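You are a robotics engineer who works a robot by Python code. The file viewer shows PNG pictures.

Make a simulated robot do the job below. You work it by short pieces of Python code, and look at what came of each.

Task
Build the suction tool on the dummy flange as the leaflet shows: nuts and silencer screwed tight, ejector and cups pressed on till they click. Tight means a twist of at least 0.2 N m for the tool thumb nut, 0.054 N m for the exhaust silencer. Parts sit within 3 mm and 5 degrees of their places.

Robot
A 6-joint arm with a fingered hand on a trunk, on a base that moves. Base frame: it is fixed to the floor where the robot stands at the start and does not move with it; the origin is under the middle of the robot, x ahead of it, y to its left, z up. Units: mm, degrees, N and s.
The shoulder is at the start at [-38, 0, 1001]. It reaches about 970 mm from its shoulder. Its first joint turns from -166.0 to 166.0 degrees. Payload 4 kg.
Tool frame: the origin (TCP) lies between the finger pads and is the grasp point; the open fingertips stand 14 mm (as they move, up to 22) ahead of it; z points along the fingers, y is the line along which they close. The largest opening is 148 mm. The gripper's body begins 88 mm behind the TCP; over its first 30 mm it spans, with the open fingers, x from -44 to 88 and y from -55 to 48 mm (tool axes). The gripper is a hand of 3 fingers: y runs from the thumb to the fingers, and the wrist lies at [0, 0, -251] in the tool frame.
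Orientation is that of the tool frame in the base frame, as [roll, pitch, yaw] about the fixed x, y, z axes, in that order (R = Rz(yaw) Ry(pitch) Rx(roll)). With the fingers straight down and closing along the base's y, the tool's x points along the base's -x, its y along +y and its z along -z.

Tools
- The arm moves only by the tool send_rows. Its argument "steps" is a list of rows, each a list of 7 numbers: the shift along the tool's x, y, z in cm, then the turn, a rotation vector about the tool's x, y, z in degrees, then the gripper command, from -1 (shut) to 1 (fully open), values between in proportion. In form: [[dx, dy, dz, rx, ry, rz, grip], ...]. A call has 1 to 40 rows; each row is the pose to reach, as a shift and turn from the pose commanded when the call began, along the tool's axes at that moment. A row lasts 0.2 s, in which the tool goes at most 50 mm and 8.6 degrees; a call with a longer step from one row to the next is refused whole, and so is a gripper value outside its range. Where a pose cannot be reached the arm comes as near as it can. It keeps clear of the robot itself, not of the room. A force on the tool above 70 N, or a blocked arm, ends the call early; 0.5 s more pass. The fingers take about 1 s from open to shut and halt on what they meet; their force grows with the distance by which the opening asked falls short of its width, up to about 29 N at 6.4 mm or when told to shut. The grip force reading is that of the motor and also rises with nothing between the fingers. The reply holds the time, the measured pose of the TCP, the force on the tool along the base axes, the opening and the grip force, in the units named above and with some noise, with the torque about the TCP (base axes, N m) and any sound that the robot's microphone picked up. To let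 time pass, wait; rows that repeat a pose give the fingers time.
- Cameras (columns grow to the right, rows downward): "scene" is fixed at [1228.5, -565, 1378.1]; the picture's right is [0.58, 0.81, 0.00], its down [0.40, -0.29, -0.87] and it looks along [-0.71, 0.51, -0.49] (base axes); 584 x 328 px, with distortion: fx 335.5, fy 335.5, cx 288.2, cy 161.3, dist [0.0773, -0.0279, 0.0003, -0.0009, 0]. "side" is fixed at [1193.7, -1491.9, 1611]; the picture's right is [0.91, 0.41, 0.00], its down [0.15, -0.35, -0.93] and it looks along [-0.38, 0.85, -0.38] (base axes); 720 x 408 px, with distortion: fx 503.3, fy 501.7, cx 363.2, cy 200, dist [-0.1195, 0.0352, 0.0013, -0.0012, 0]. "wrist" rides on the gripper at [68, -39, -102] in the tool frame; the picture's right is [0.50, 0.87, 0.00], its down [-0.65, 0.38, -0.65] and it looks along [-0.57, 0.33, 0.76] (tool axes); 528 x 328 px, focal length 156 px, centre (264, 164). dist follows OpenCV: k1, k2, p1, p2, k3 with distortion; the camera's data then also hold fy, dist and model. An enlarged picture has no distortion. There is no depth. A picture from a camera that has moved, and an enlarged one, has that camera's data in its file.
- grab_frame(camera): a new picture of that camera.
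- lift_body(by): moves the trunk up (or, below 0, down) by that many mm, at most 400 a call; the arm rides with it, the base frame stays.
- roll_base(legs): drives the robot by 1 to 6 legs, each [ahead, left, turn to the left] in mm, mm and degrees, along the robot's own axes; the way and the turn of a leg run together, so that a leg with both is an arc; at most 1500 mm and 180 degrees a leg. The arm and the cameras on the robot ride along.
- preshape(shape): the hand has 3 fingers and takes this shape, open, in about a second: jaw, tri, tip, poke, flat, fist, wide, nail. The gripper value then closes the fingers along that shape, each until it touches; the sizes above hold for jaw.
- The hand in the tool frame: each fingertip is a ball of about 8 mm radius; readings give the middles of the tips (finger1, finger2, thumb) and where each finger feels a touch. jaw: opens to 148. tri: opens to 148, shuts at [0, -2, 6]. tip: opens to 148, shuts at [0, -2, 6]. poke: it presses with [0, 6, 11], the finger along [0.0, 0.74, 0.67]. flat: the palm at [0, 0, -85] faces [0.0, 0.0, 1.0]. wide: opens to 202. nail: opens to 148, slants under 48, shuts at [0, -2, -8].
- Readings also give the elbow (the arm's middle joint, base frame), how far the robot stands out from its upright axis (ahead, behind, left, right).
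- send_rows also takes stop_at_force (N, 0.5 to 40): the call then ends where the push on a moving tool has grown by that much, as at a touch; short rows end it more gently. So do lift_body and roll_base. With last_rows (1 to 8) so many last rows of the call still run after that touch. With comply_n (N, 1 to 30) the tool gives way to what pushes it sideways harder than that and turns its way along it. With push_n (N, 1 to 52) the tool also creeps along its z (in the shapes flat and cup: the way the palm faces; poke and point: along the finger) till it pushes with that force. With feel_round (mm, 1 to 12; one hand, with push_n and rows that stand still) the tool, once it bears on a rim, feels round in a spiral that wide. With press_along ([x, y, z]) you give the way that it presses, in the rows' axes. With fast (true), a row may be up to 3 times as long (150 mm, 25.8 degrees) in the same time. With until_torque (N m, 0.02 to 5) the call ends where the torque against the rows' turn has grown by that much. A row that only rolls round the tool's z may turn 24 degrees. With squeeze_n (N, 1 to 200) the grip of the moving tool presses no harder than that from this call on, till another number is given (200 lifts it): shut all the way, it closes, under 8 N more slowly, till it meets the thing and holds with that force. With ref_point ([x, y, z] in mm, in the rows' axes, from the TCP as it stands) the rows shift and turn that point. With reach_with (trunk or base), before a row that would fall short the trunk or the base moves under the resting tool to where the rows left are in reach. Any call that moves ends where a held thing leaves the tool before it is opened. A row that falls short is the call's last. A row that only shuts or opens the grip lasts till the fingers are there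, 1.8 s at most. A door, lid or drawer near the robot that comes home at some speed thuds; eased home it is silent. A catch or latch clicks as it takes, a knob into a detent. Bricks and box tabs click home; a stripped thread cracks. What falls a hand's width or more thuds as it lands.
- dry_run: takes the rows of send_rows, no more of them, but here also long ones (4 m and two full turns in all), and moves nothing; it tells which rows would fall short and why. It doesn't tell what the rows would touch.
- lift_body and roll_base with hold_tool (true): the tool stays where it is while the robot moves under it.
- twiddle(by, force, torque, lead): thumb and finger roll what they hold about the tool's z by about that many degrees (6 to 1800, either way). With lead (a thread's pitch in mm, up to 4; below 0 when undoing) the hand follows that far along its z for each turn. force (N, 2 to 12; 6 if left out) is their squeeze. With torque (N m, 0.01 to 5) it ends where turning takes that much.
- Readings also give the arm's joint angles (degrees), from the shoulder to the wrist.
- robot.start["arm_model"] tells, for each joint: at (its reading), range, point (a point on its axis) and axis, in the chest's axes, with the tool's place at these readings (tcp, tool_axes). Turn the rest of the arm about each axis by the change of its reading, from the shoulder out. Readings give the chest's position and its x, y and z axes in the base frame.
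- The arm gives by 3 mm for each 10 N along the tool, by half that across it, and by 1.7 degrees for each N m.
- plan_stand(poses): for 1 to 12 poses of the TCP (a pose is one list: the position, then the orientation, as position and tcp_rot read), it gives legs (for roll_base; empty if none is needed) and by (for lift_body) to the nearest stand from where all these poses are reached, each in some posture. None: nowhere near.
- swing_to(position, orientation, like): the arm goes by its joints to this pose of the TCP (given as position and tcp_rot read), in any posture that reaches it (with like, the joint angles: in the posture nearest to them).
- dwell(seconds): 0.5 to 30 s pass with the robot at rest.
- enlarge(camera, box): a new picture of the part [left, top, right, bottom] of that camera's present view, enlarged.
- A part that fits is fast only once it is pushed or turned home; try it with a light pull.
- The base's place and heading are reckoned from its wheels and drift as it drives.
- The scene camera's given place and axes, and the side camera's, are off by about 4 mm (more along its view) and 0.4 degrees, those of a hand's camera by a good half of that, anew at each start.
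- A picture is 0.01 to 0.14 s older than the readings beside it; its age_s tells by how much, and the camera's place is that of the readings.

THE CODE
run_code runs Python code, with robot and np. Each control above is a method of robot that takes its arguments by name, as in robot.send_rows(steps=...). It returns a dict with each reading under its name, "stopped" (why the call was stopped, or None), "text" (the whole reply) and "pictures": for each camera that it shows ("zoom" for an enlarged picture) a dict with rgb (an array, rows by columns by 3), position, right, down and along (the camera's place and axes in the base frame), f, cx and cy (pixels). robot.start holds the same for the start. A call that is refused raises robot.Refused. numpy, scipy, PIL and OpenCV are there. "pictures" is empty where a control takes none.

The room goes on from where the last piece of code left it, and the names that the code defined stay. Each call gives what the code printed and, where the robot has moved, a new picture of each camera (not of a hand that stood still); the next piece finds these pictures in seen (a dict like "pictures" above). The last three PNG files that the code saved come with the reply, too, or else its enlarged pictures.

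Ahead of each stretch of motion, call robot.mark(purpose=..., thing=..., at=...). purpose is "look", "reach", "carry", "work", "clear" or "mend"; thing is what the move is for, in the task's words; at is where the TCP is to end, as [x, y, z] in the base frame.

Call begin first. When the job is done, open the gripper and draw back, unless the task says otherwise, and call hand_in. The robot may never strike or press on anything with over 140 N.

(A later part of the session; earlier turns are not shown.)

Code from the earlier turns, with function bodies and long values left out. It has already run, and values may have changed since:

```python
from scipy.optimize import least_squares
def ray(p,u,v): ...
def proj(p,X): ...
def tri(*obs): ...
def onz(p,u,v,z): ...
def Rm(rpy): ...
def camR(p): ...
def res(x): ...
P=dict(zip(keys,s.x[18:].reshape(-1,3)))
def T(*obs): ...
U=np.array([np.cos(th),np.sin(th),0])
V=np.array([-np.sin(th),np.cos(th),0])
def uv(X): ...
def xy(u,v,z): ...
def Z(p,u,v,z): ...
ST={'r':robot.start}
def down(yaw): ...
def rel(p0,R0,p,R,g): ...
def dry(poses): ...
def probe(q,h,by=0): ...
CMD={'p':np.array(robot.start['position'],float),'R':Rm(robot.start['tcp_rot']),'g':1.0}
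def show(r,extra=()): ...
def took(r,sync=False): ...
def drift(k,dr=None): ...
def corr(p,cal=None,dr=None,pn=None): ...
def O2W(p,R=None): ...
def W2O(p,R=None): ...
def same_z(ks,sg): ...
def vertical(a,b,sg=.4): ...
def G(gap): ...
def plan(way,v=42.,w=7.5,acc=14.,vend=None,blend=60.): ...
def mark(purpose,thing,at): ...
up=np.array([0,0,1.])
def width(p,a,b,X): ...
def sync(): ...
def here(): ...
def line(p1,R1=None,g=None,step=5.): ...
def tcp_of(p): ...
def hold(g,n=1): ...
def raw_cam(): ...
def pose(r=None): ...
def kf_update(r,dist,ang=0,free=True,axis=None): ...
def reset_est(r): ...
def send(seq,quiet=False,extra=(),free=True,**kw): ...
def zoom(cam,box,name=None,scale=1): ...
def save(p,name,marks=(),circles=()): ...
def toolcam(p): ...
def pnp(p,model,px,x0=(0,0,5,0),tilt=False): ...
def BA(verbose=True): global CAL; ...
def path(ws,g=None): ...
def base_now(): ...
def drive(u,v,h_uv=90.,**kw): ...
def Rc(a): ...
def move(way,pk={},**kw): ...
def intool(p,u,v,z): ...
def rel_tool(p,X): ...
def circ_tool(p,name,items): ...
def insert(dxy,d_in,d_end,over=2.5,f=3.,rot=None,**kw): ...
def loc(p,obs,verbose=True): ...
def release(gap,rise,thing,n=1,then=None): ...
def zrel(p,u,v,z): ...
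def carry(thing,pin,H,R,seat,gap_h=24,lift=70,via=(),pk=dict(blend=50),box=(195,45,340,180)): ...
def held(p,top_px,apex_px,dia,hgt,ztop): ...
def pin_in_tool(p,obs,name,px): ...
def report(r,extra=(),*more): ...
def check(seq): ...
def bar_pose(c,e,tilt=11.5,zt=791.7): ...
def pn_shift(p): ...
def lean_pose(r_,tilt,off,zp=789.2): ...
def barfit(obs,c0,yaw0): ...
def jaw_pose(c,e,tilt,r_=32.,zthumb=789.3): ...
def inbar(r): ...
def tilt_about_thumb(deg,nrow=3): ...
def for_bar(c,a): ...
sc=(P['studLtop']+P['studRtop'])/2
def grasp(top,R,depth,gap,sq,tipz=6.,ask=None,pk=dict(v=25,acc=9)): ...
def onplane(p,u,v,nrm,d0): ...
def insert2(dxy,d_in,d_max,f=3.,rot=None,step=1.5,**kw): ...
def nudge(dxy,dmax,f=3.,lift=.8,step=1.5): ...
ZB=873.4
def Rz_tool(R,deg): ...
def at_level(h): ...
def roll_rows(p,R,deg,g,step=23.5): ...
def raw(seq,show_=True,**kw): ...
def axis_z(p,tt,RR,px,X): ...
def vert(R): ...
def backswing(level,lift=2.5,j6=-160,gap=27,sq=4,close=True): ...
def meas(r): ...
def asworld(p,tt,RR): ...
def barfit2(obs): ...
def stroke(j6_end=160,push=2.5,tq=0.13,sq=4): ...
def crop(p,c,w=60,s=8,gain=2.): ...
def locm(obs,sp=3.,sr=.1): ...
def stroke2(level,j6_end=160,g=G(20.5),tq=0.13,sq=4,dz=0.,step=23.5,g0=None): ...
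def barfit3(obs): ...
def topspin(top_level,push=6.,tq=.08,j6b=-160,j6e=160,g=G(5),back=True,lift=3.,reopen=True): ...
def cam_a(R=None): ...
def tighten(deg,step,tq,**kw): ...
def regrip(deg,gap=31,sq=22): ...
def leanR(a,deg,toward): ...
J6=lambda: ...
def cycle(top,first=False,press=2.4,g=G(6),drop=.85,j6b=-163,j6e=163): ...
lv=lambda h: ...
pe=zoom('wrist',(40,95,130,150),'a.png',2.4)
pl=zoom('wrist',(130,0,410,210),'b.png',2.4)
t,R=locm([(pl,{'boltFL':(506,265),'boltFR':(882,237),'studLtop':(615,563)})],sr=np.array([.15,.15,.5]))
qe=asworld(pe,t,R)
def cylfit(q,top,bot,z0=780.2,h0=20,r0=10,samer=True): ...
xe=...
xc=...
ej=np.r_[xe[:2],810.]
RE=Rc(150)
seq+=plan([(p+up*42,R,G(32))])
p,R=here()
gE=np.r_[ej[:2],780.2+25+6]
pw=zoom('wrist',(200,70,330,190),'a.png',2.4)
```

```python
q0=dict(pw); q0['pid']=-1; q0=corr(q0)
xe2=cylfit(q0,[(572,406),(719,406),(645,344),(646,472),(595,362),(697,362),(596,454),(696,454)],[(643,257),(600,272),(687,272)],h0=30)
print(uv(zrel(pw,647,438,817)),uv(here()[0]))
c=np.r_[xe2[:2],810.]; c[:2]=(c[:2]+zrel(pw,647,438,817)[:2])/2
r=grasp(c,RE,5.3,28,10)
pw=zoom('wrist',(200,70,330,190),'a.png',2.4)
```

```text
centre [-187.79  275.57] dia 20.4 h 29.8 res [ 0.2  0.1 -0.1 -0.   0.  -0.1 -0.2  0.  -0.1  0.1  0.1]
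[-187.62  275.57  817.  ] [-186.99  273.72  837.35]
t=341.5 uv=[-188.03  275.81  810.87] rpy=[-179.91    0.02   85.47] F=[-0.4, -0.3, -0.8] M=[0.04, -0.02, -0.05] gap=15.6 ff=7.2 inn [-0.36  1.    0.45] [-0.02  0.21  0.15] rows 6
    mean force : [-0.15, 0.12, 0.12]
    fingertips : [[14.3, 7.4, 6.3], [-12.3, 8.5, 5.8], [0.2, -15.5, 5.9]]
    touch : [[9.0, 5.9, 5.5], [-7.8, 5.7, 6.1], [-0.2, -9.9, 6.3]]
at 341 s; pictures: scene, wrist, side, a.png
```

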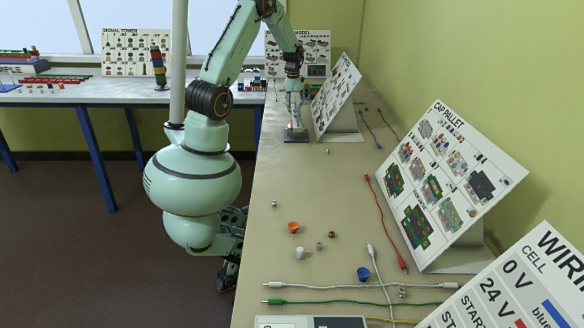

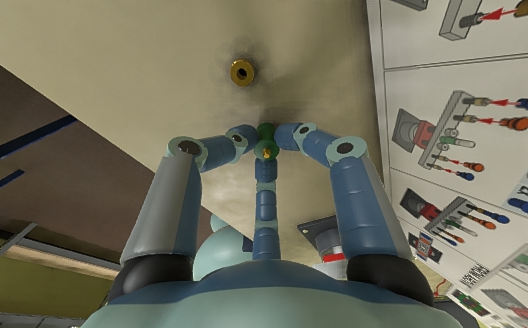

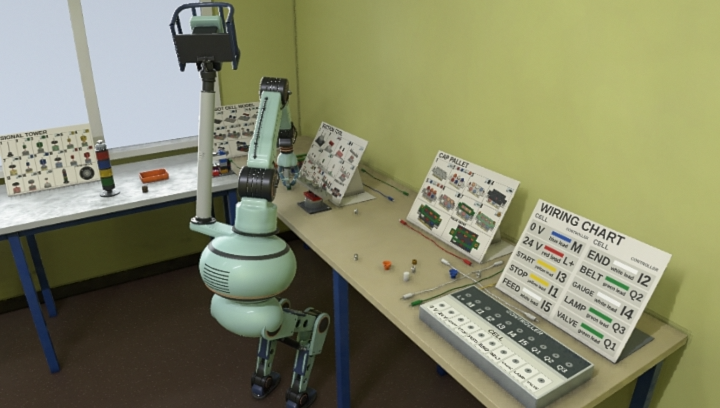

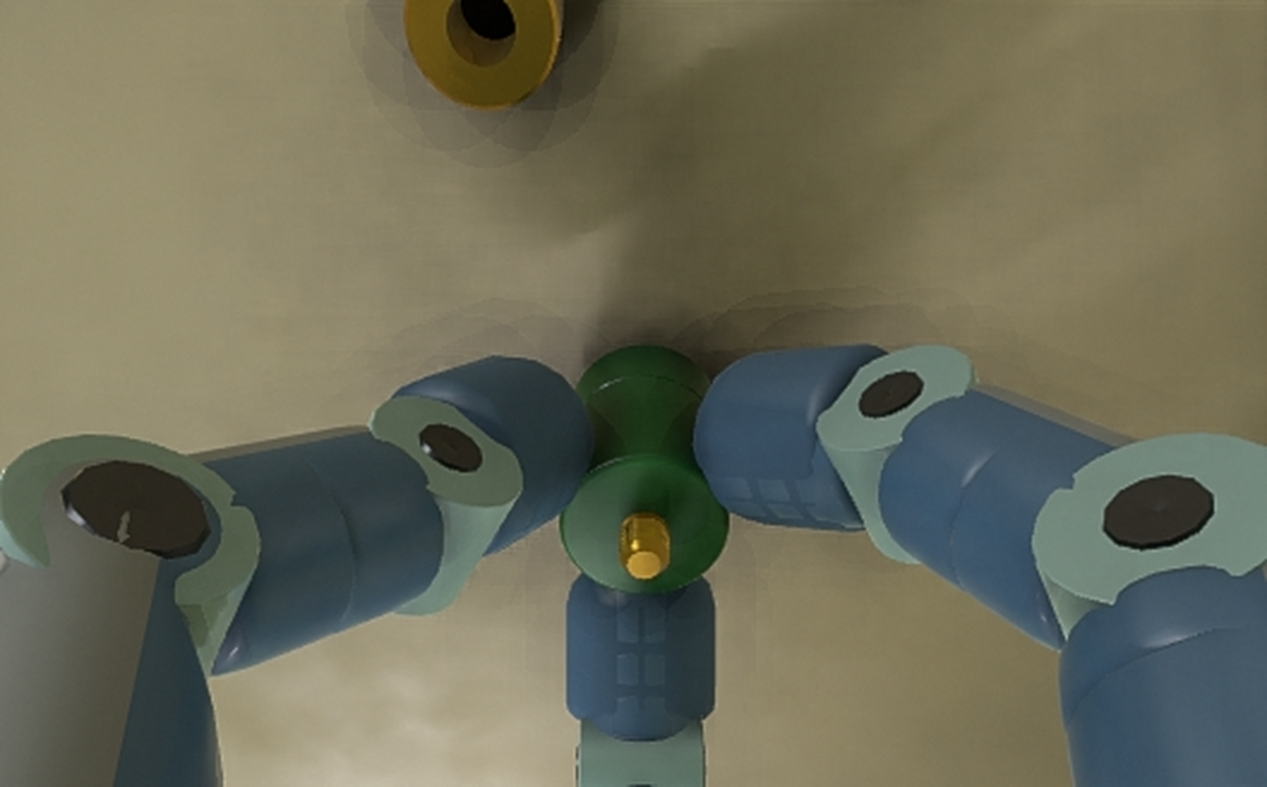

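```python
H=30.7; nip=np.r_[sc[:2],ZB+8.2]+U*.8+V*.1; nip[2]=ZB+8.2
p,R=here(); tp=nip+up*(H+27); mark('carry','ejector',np.r_[nip[:2],ZB+H])
seq=plan([(p+up*100,R,None),(xy(-120,280,972),RE,None),(tp+up*33,RE,None),(tp,RE,None)],blend=50); seq+=[seq[-1]]
assert 'every row' in check(seq)
r=send(seq,extra=('fingertips',))
pw=zoom('wrist',(215,85,315,175),'a.png',2.4); pl=zoom('wrist',(170,0,380,190),'b.png',2.4)
```

```text
t=344.5 uv=[ 57.6  283.77 939.56] rpy=[-179.81    0.06   85.47] F=[0.5, 0.1, -0.9] M=[0.01, 0.0, -0.05] gap=16.5 ff=6.5 inn [-1.68 -1.01  0.45] [-0.06  0.27  0.09] rows 14
    fingertips : [[14.0, 8.3, 5.0], [-14.2, 8.6, 5.7], [0.2, -15.5, 5.9]]
    touch : [[8.8, 5.5, 5.8], [-9.3, 4.8, 6.4], [1.0, -9.7, 6.5]]
at 344 s; pictures: scene, wrist, side, a.png, b.png
```

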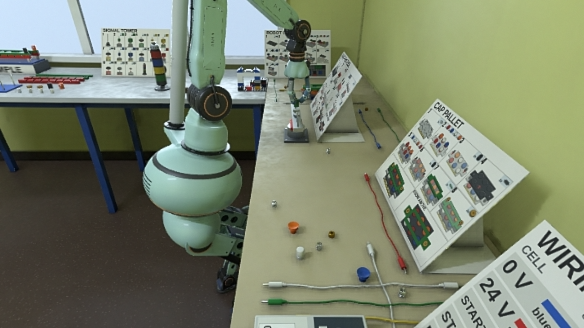

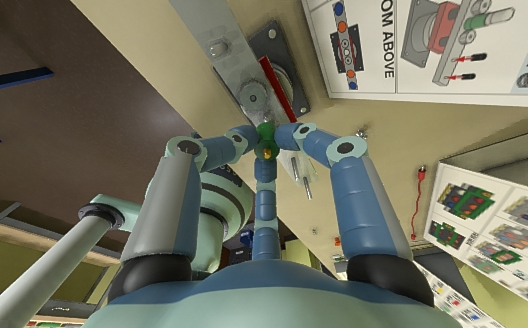

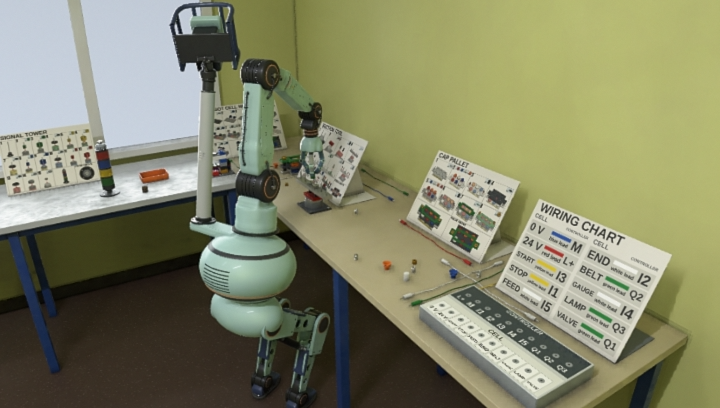

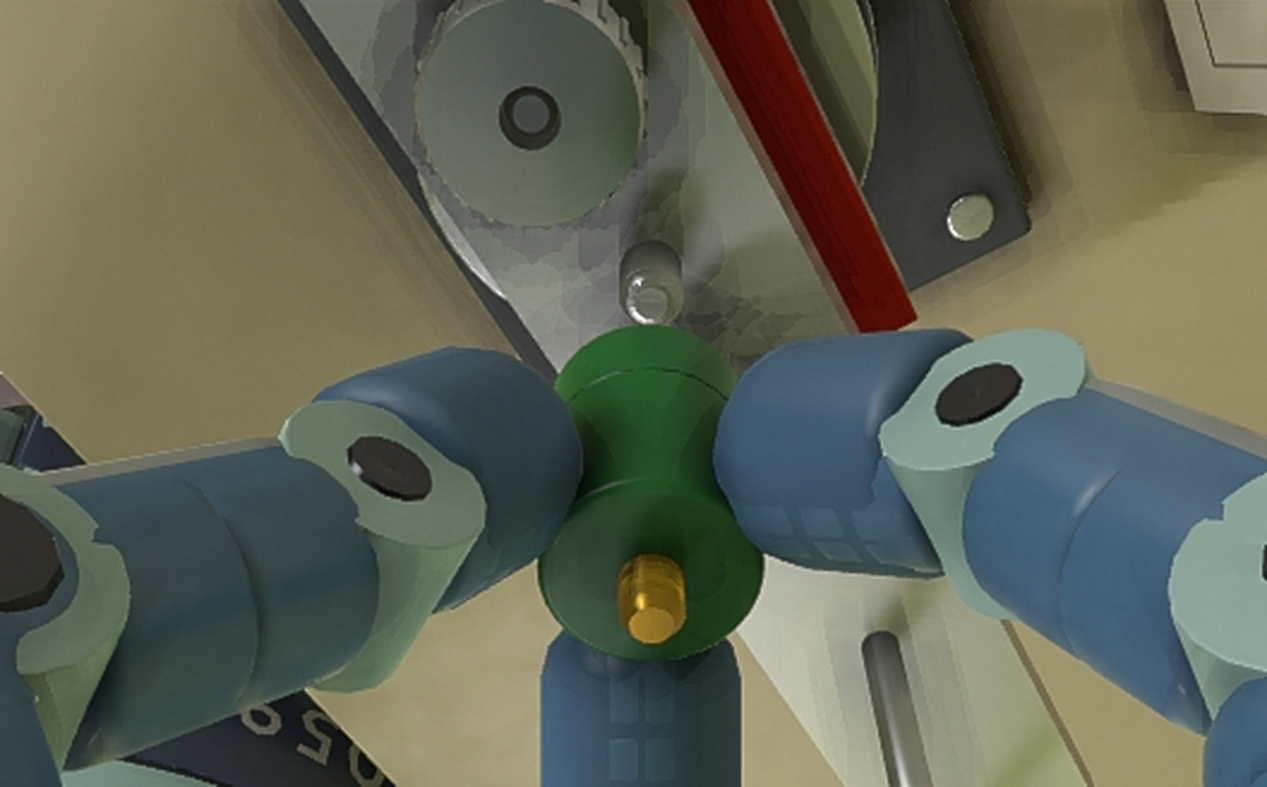

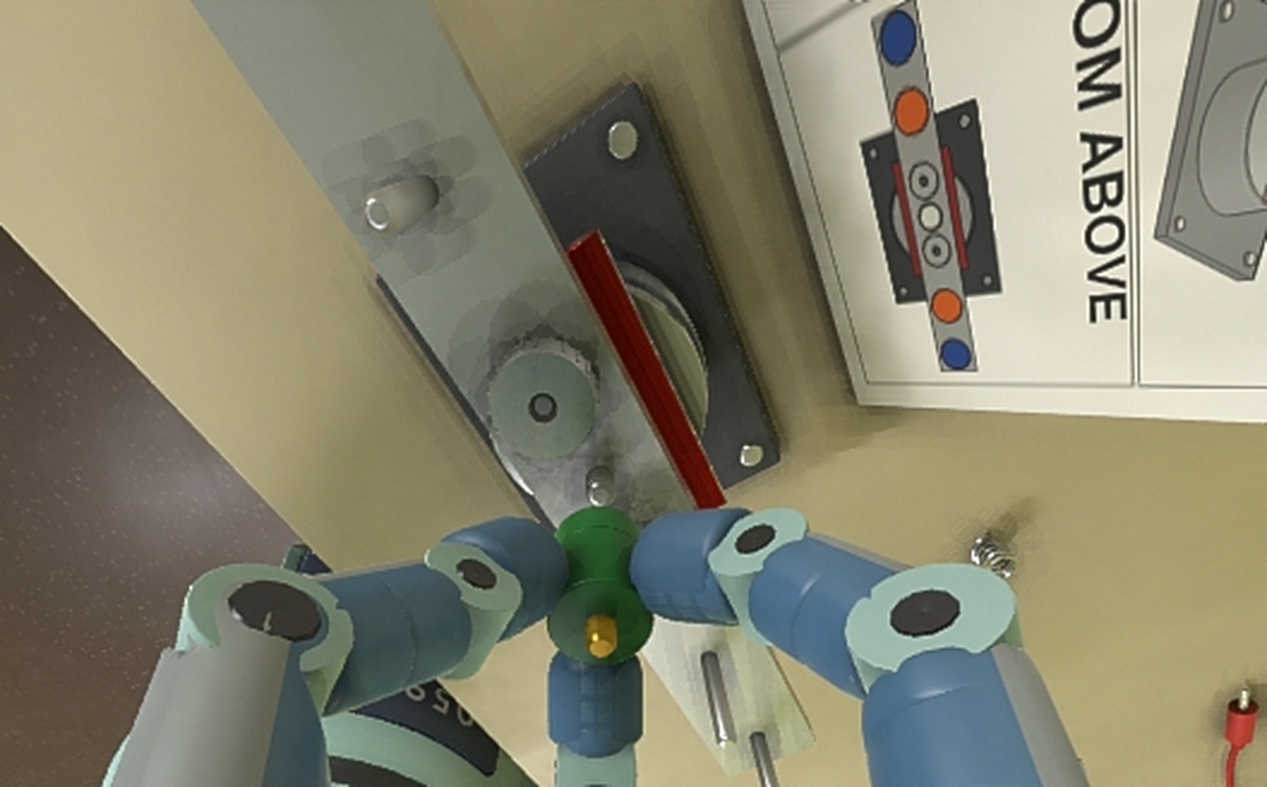

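```python
t,R=locm([(pl,{'boltFL':(622,140),'boltFR':(751,455)}),(pw,{'studLtop':(529,113),'boltFR':(970,217)})],sr=np.array([.15,.15,.4]))
qn=asworld(pw,t,R); n_=onz(qn,650,302,ZB+8.2); print('nip',uv(n_),'s3',uv(onz(asworld(pl,t,R),377,212,ZB+38.1)),'s2',uv(onz(asworld(pl,t,R),724,740,ZB+38.1)))
a=R.T@(n_-t); print('pin',a)
tt,bb=held(pw,(651,572),(647,324),20.3,29.8,0.6)
print(intool(pw,651,625,0.6-7))
```

```text
loc [ 57.9  283.12 939.73] true-est [-0.12 -0.71  0.18] rot [-0.07 -0.07  0.07] res [-0.3 -0.2  0.4  0.4  0.2 -0.2 -0.4  0.3]
nip [ 58.79 284.53 881.6 ] s3 [-14.12 283.77 911.5 ] s2 [129.11 285.29 911.5 ]
pin [ 0.9   1.64 58.13]
held top [1.3 0.4 0.6] bottom [ 0.88  0.62 30.4 ]
[ 0.72  0.6  -6.4 ]
at 344 s; pictures: none, as the robot has not moved
```

```python
z0=CMD['p'][2]
r=insert2((0.0,0.95),27.7,38,f=4.,rot=vert(CMD['R']))
print(r['text'].split('stops so far')[1])
pw=zoom('wrist',(215,85,315,175),'a.png',2.4)
```

```text
t=348.0 uv=[ 58.26 284.27 903.71] rpy=[179.9   -0.35  85.51] F=[-2.6, 0.7, -0.4] M=[-0.03, -0.01, -0.03] gap=16.3 ff=10.0 inn [-0.32  0.3   1.36] [ 0.34 -0.13  0.04]
    STOP stopped in row 14: the force on the tool changed by as much as was asked; the commanded po
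    fingertips : [[14.0, 8.3, 5.0], [-12.9, 6.9, 5.6], [0.4, -15.2, 6.0]]
    touch : [[9.0, 4.9, 6.2], [-8.3, 5.0, 5.6], [0.8, -10.1, 6.3]]
    heard : snap
    went down 35.8 tip of pin at 27.7
: 1
stopped in row 14: the force on the tool changed by as much as was asked; the commanded pose now lies on the row's line, as far along as the tool got
at 348 s; pictures: scene, wrist, side, a.png
```

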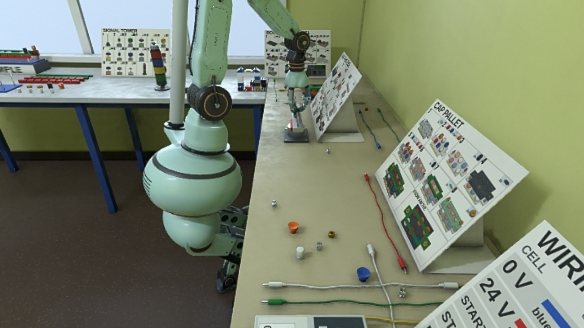

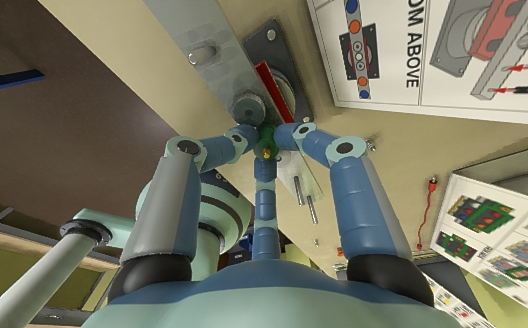

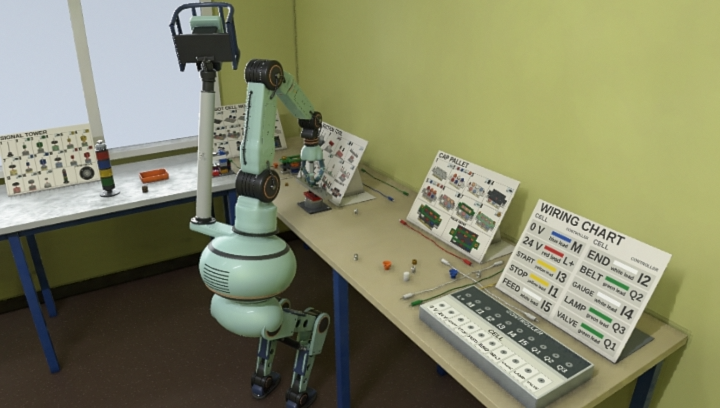

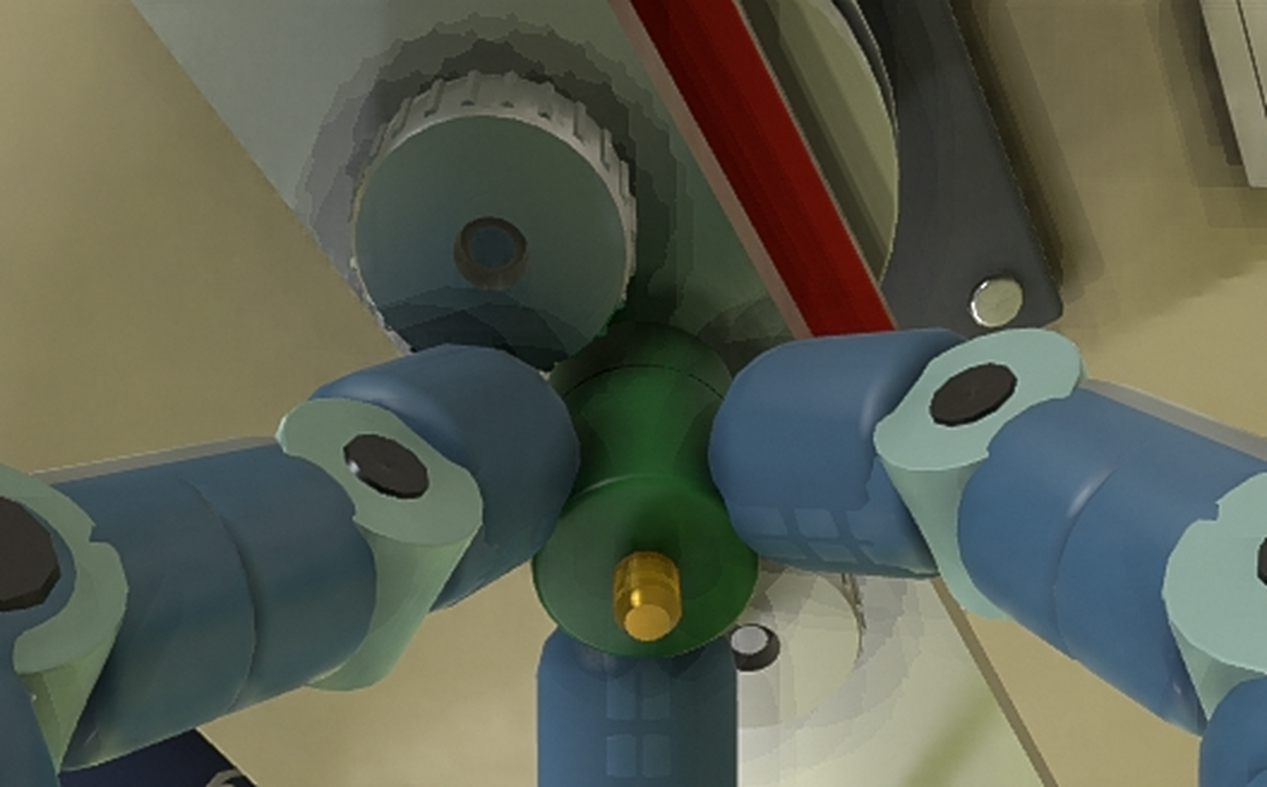

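```python
mark('work','ejector',here()[0]+up*1.3)
p,R=CMD['p'].copy(),CMD['R'].copy()
r=raw([(p+up*.7,R,-1.),(p+up*1.3,R,-1.),(p+up*1.3,R,-1.),(p+up*1.3,R,-1.)]); print(r['fingertips'])
pw2=zoom('wrist',(215,85,315,175),'a.png',2.4)
```

```text
t=348.8 z=904.2 j6=92.2 F=[-1.9, 2.3, -3.8] M=[0.03, 0.0, -0.03] gap=16.2 ff=10.4  {'mean force': [-3.07, 1.68, -4.26], 'touch': [[9.9, 5.1, 4.8], [-7.6, 5.6, 4.7], [0.6, -9.5, 6.2]]}
[[14.0, 8.3, 5.0], [-12.9, 6.9, 5.6], [0.4, -15.2, 6.0]]
at 349 s; pictures: scene, wrist, side, a.png
```

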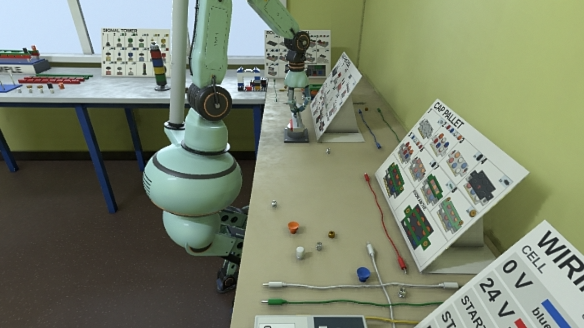

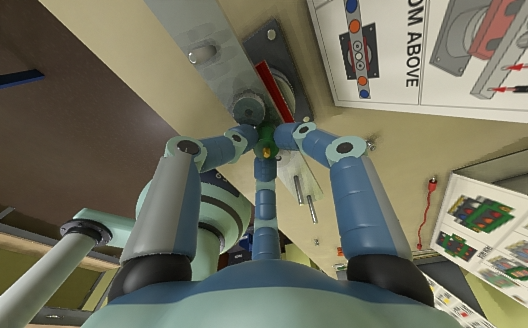

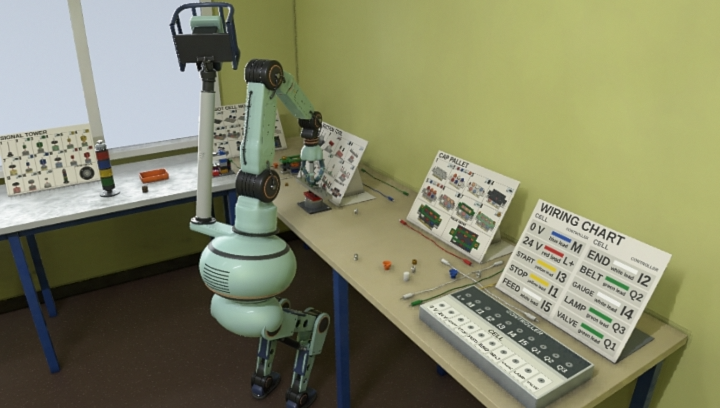

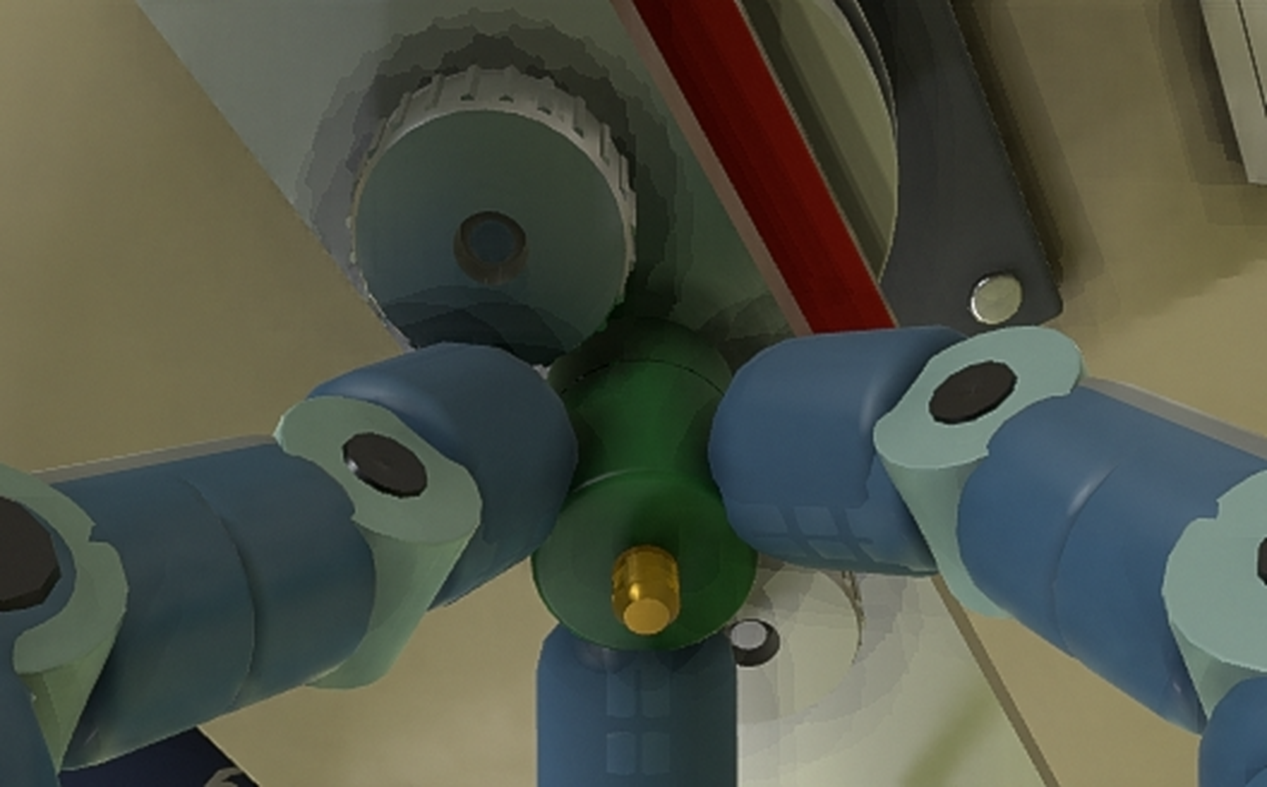

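```python
P['nip']=n_.copy(); P['ejtip']=np.r_[n_[:2],ZB+36.8]
r=release(28,36,'ejector')
p,R=here(); RS=Rc(305); gS=np.r_[P['sil'][:2],780.2+17+6]; mark('reach','exhaust silencer',gS)
r=move([(p+up*12+U*40,Rc(162),G(32)),(xy(400,275,950),Rc(235),G(34)),(gS+up*75-U*10,Rc(300),G(34)),(gS+up*30,RS,G(34))],pk=dict(blend=60),extra=('joint angles',))
pw=zoom('wrist',(215,85,315,175),'a.png',2.4)
```

```text
t=351.7 uv=[ 58.58 284.45 941.56] rpy=[179.91  -0.39  85.52] F=[-0.3, 0.5, 0.3] M=[0.0, -0.04, 0.01] gap=27.5 ff=0.2 inn [ 1.23 -0.11  1.54] [0.08 0.01 0.02] rows 5
t=357.2 uv=[737.97 269.39 834.86] rpy=[-179.77   -0.06 -119.72] F=[-0.3, -0.1, 0.5] M=[-0.03, 0.01, -0.02] gap=31.4 ff=0.1 inn [-0.19 -2.54  2.75] [-0.23 -0.24 -0.17] rows 25
    joint angles : [90.9, 40.2, 0.0, 86.5, 13.8, 54.0, -165.2]
at 357 s; pictures: scene, wrist, side, a.png
```

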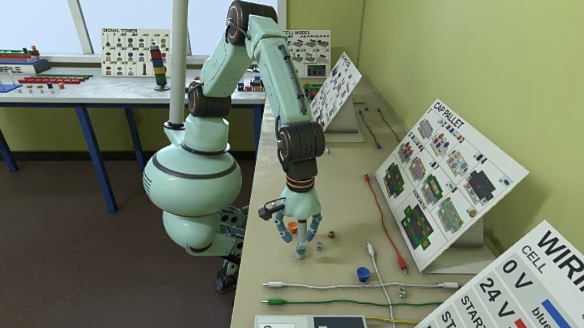

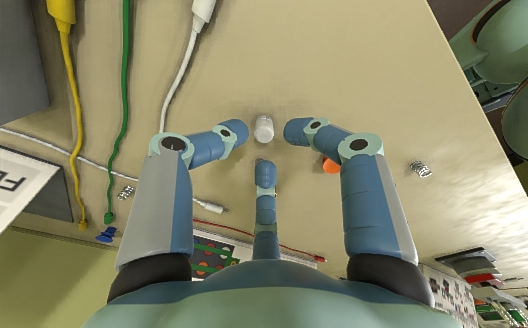

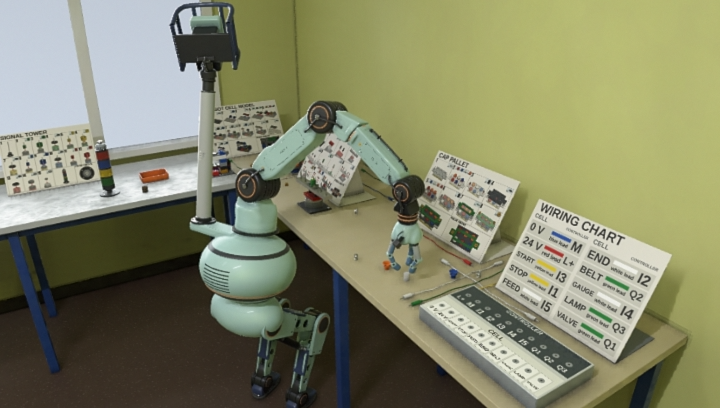

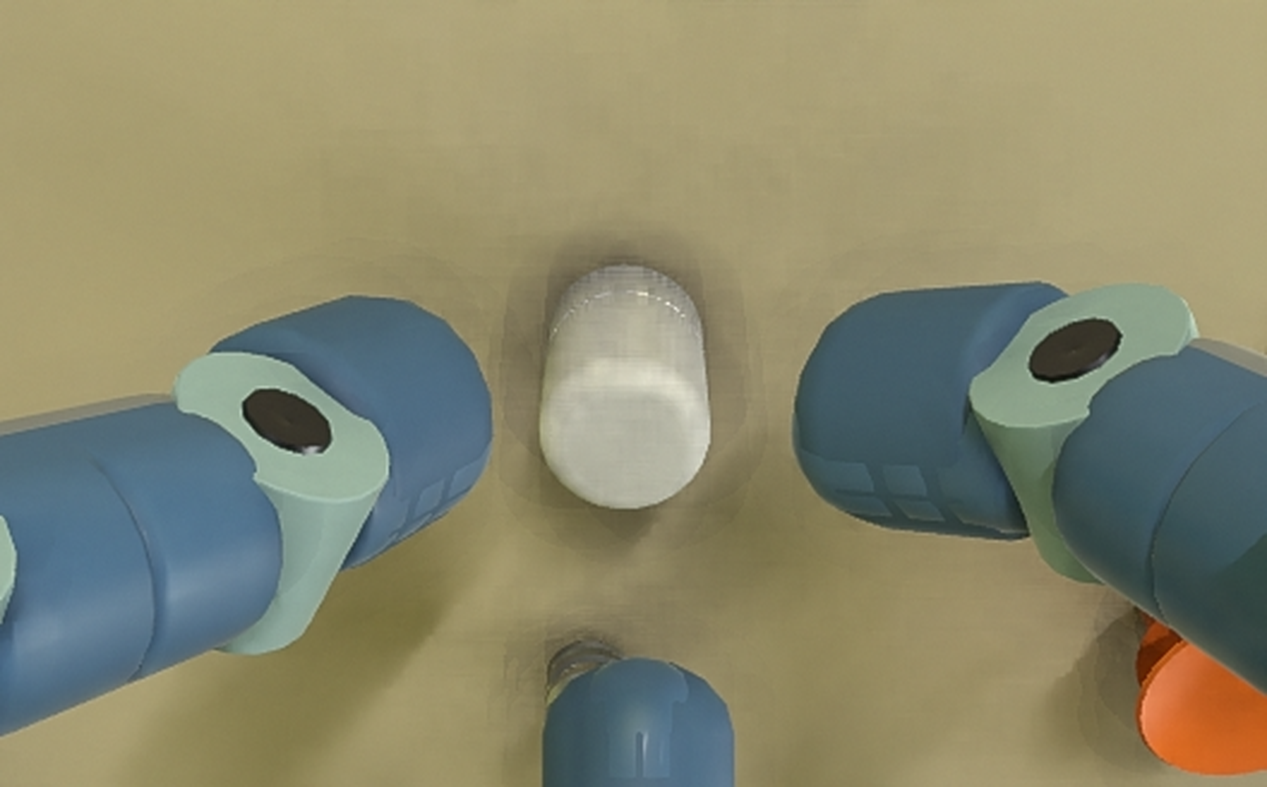

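```python
def q_of(p):
    q0=dict(p); q0['pid']=-1; return corr(q0)
xs=cylfit(q_of(pw),[(540,430),(711,432),(626,509),(565,488),(688,487),(626,358)],[(626,263),(580,277),(672,278)],h0=23)
ps1=zoom('wrist',(395,150,445,190),'a.png',2.4)
ps3=zoom('wrist',(80,170,150,255),'b.png',2.4)
ps0=zoom('scene',(285,235,315,265),'c.png',2.)
```

```text
centre [737.45 272.44] dia 18.8 h 23.9 res [-0.  -0.1 -0.1  0.   0.1  0.   0.   0.  -0. ]
at 357 s; pictures: a.png, b.png, c.png
```

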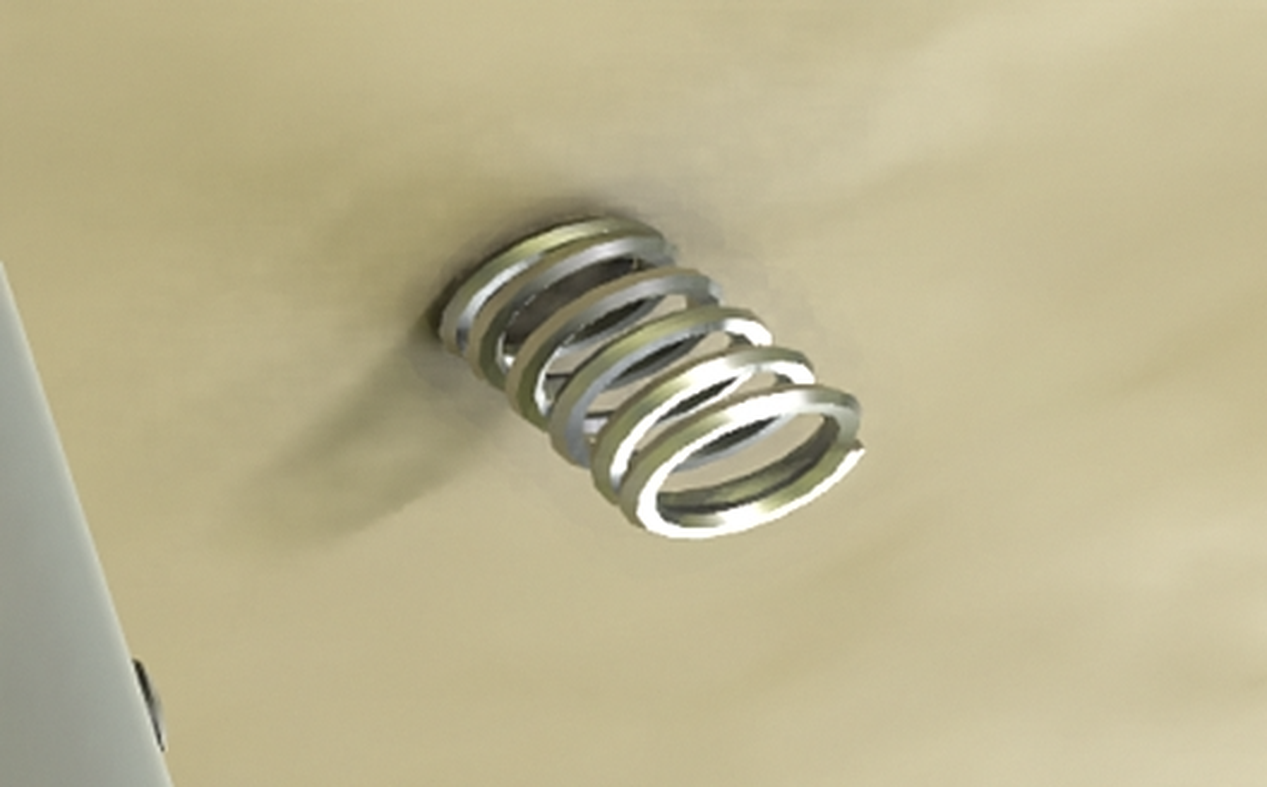

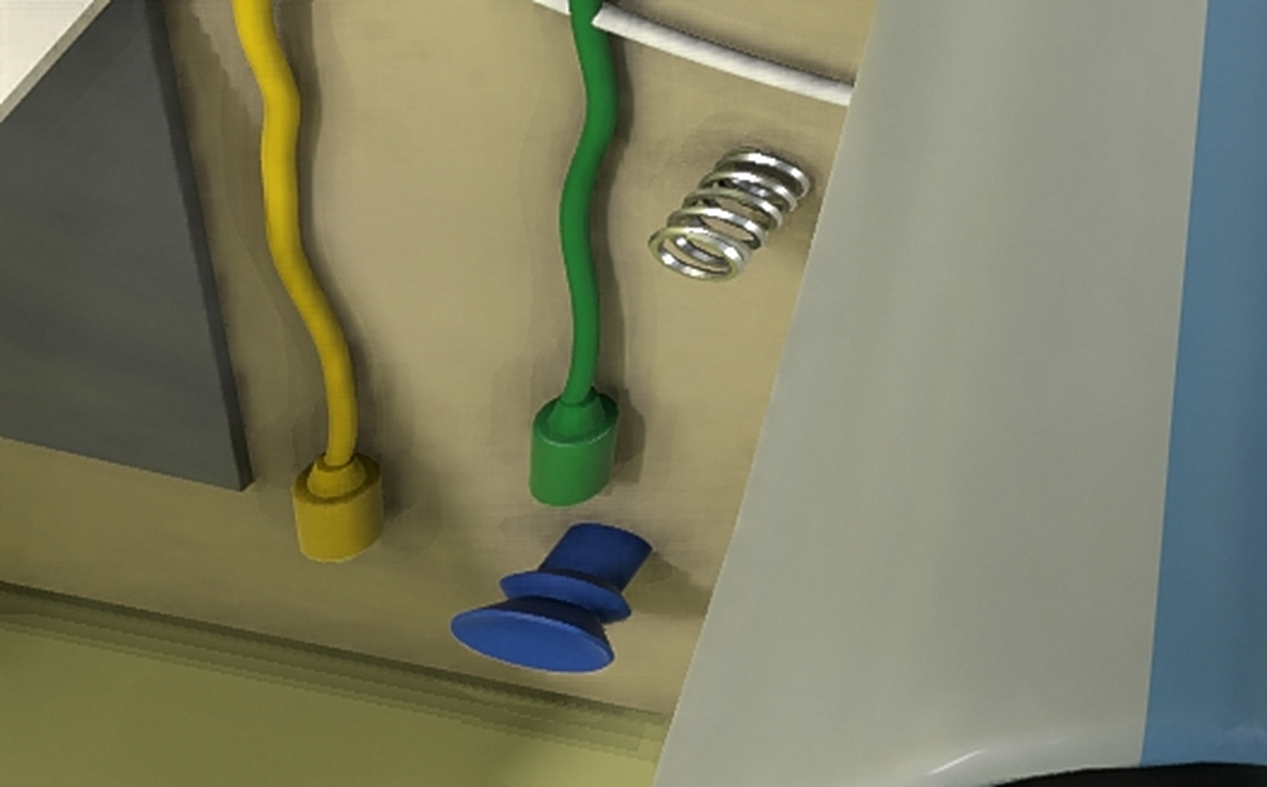

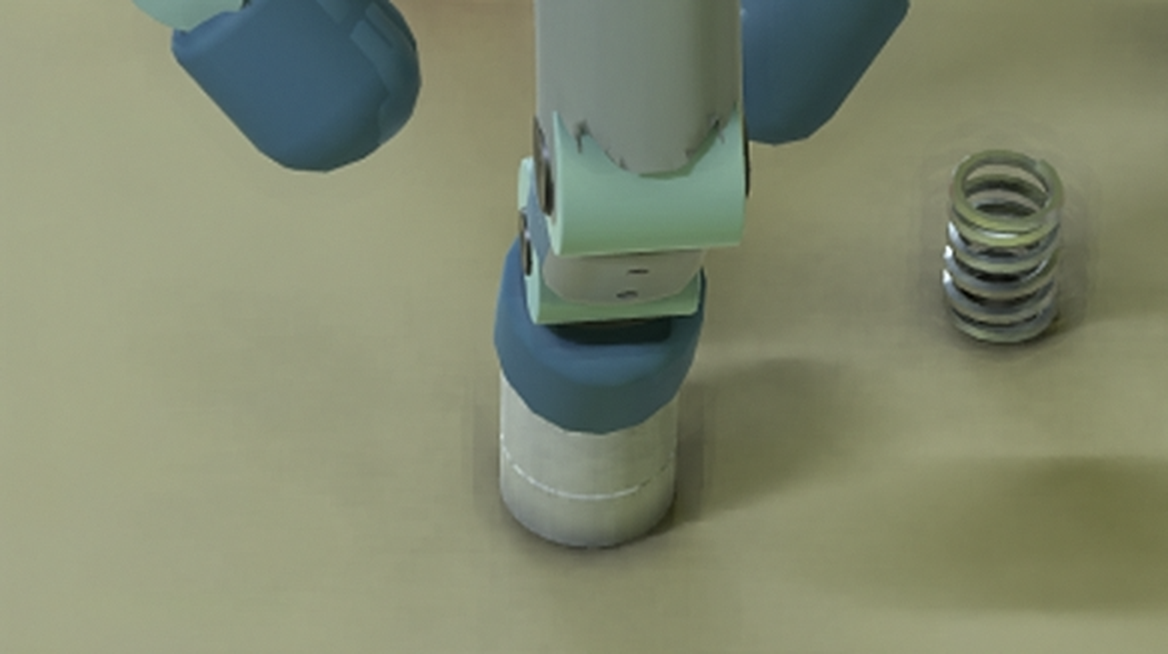

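```python
x1=cylfit(q_of(ps1),[(625,510),(690,540),(790,515),(862,450),(855,405),(800,392),(700,425)],[(440,335),(470,275),(590,215),(655,228)],h0=17,r0=6); P['spring1']=np.r_[x1[:2],780.2+x1[3]]
x3=cylfit(q_of(ps3),[(649,243),(680,228),(735,245),(745,262),(712,280),(665,268)],[(725,153),(760,147),(800,165),(812,185)],h0=17,r0=6)
print('blueB lip',uv(onz(q_of(ps3),532,640,801.5)),np.linalg.norm(onz(q_of(ps3),451,622,801.5)-onz(q_of(ps3),613,655,801.5)))
r=grasp(np.r_[xs[:2],780.2+24.5],RS,8.,27,8)
pw=zoom('wrist',(215,85,315,175),'a.png',2.4)
```

```text
centre [539.14 206.16] dia 13.1 h 17.0 res [-0.  -0.   0.4 -0.3 -0.3  0.2  0.2 -0.2 -0.2  0.3 -0. ]
centre [844.63 478.17] dia 13.8 h 16.5 res [-0.4  0.   0.8 -0.4 -0.3  1.  -0.5  0.1  0.  -0.4]
blueB lip [860.48 642.43 801.5 ] 28.281322880943698
t=359.8 uv=[737.43 271.19 803.13] rpy=[-179.93   -0.08 -119.71] F=[-1.0, 0.1, 0.3] M=[0.02, 0.05, 0.02] gap=15.0 ff=5.5 inn [-1.83 -2.59  1.09] [-0.22 -0.06 -0.24] rows 7
    mean force : [-0.45, -0.39, -0.01]
    fingertips : [[13.5, 7.0, 5.7], [-11.8, 7.1, 6.7], [-0.1, -15.1, 5.4]]
    touch : [[7.8, 4.3, 5.5], [-8.0, 4.6, 6.3], [0.4, -9.6, 5.8]]
at 360 s; pictures: scene, wrist, side, a.png
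```

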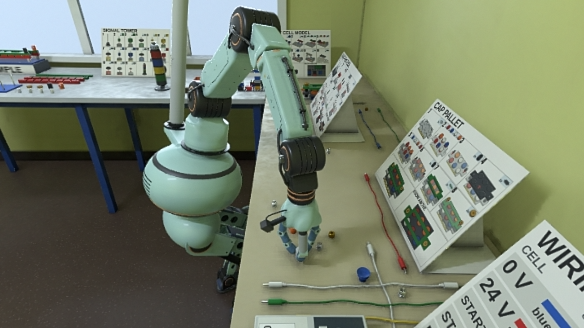

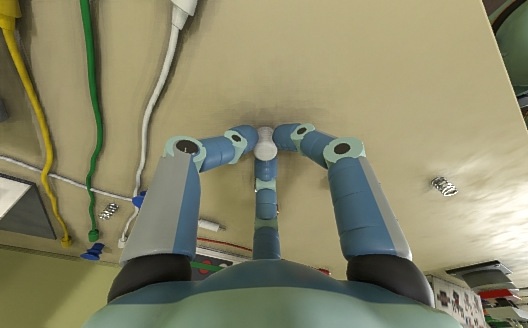

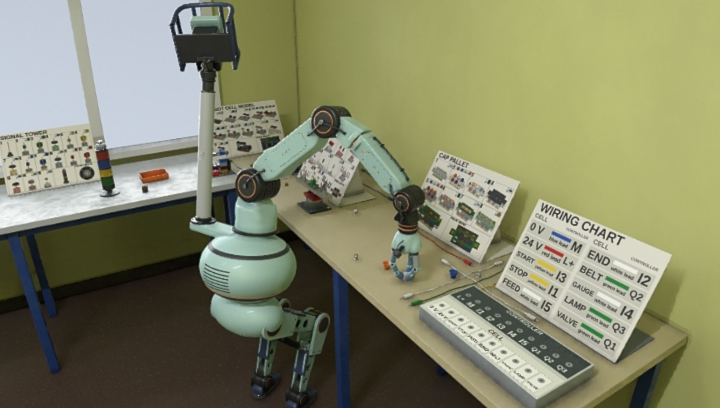

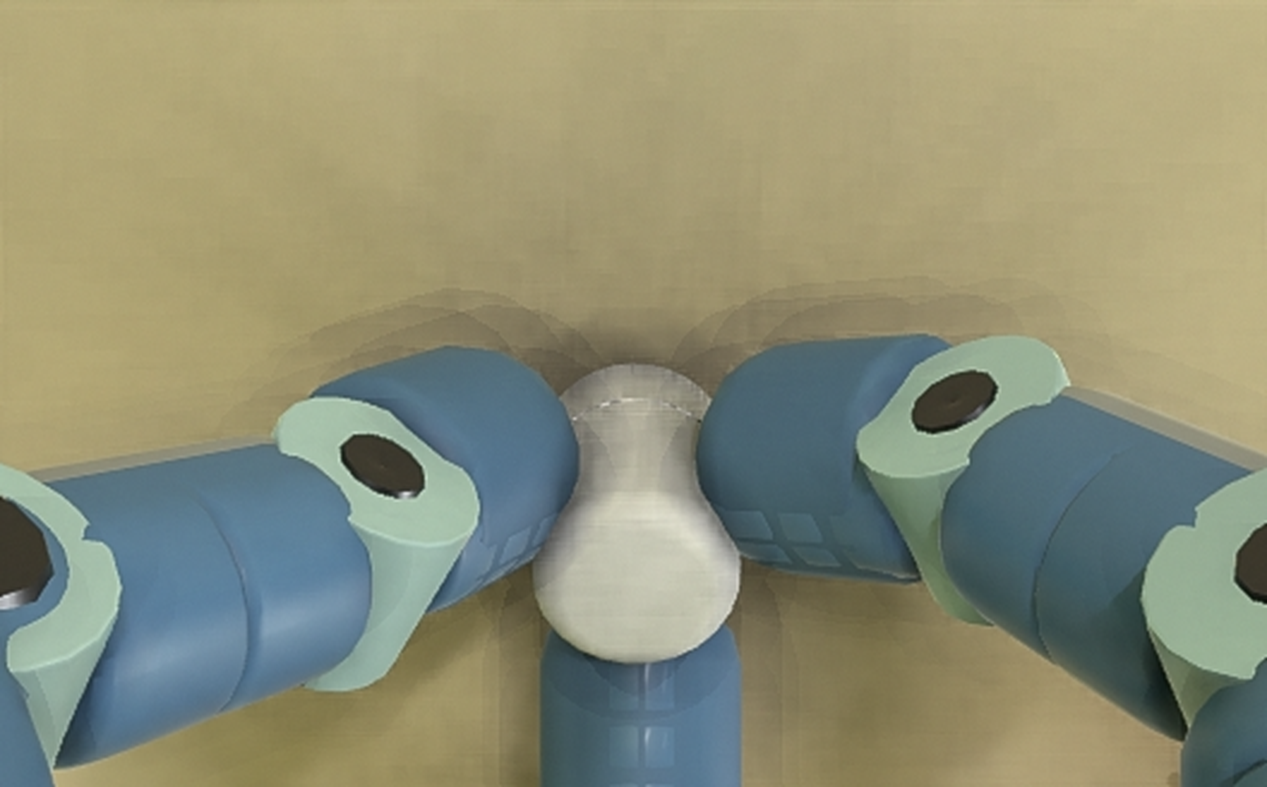

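```python
H=22.9; p,R=here(); tp=P['ejtip']+up*(H+24); RS2=Rc(38)
mark('carry','exhaust silencer',np.r_[tp[:2],ZB+30+H])
seq=plan([(p+up*75,Rc(303),None),(xy(420,275,975),Rc(320),None),(xy(200,283,990),Rc(358),None),(tp+up*28,Rc(33),None),(tp,RS2,None)],blend=60); seq+=[seq[-1]]
c=check(seq); print(len(seq),c); assert 'every row' in c
r=send(seq,extra=('fingertips','joint angles'))
pw=zoom('wrist',(215,85,315,175),'a.png',2.4); pl=zoom('wrist',(170,0,380,190),'b.png',2.4)
```

```text
25 every row is in reach
t=364.9 uv=[ 59.06 284.97 958.92] rpy=[-179.88    0.13  -26.59] F=[-0.3, 0.6, 0.0] M=[0.01, 0.0, 0.02] gap=14.4 ff=5.9 inn [0.77 0.35 2.99] [0.24 0.09 0.02] rows 25
    fingertips : [[13.5, 7.0, 5.7], [-11.8, 7.1, 6.7], [0.1, -16.0, 6.2]]
    touch : [[8.0, 3.0, 6.5], [-7.7, 2.5, 6.2], [0.4, -10.1, 5.8]]
    joint angles : [-2.7, -10.7, 0.0, 123.8, -0.4, 55.4, -156.4]
at 365 s; pictures: scene, wrist, side, a.png, b.png
```

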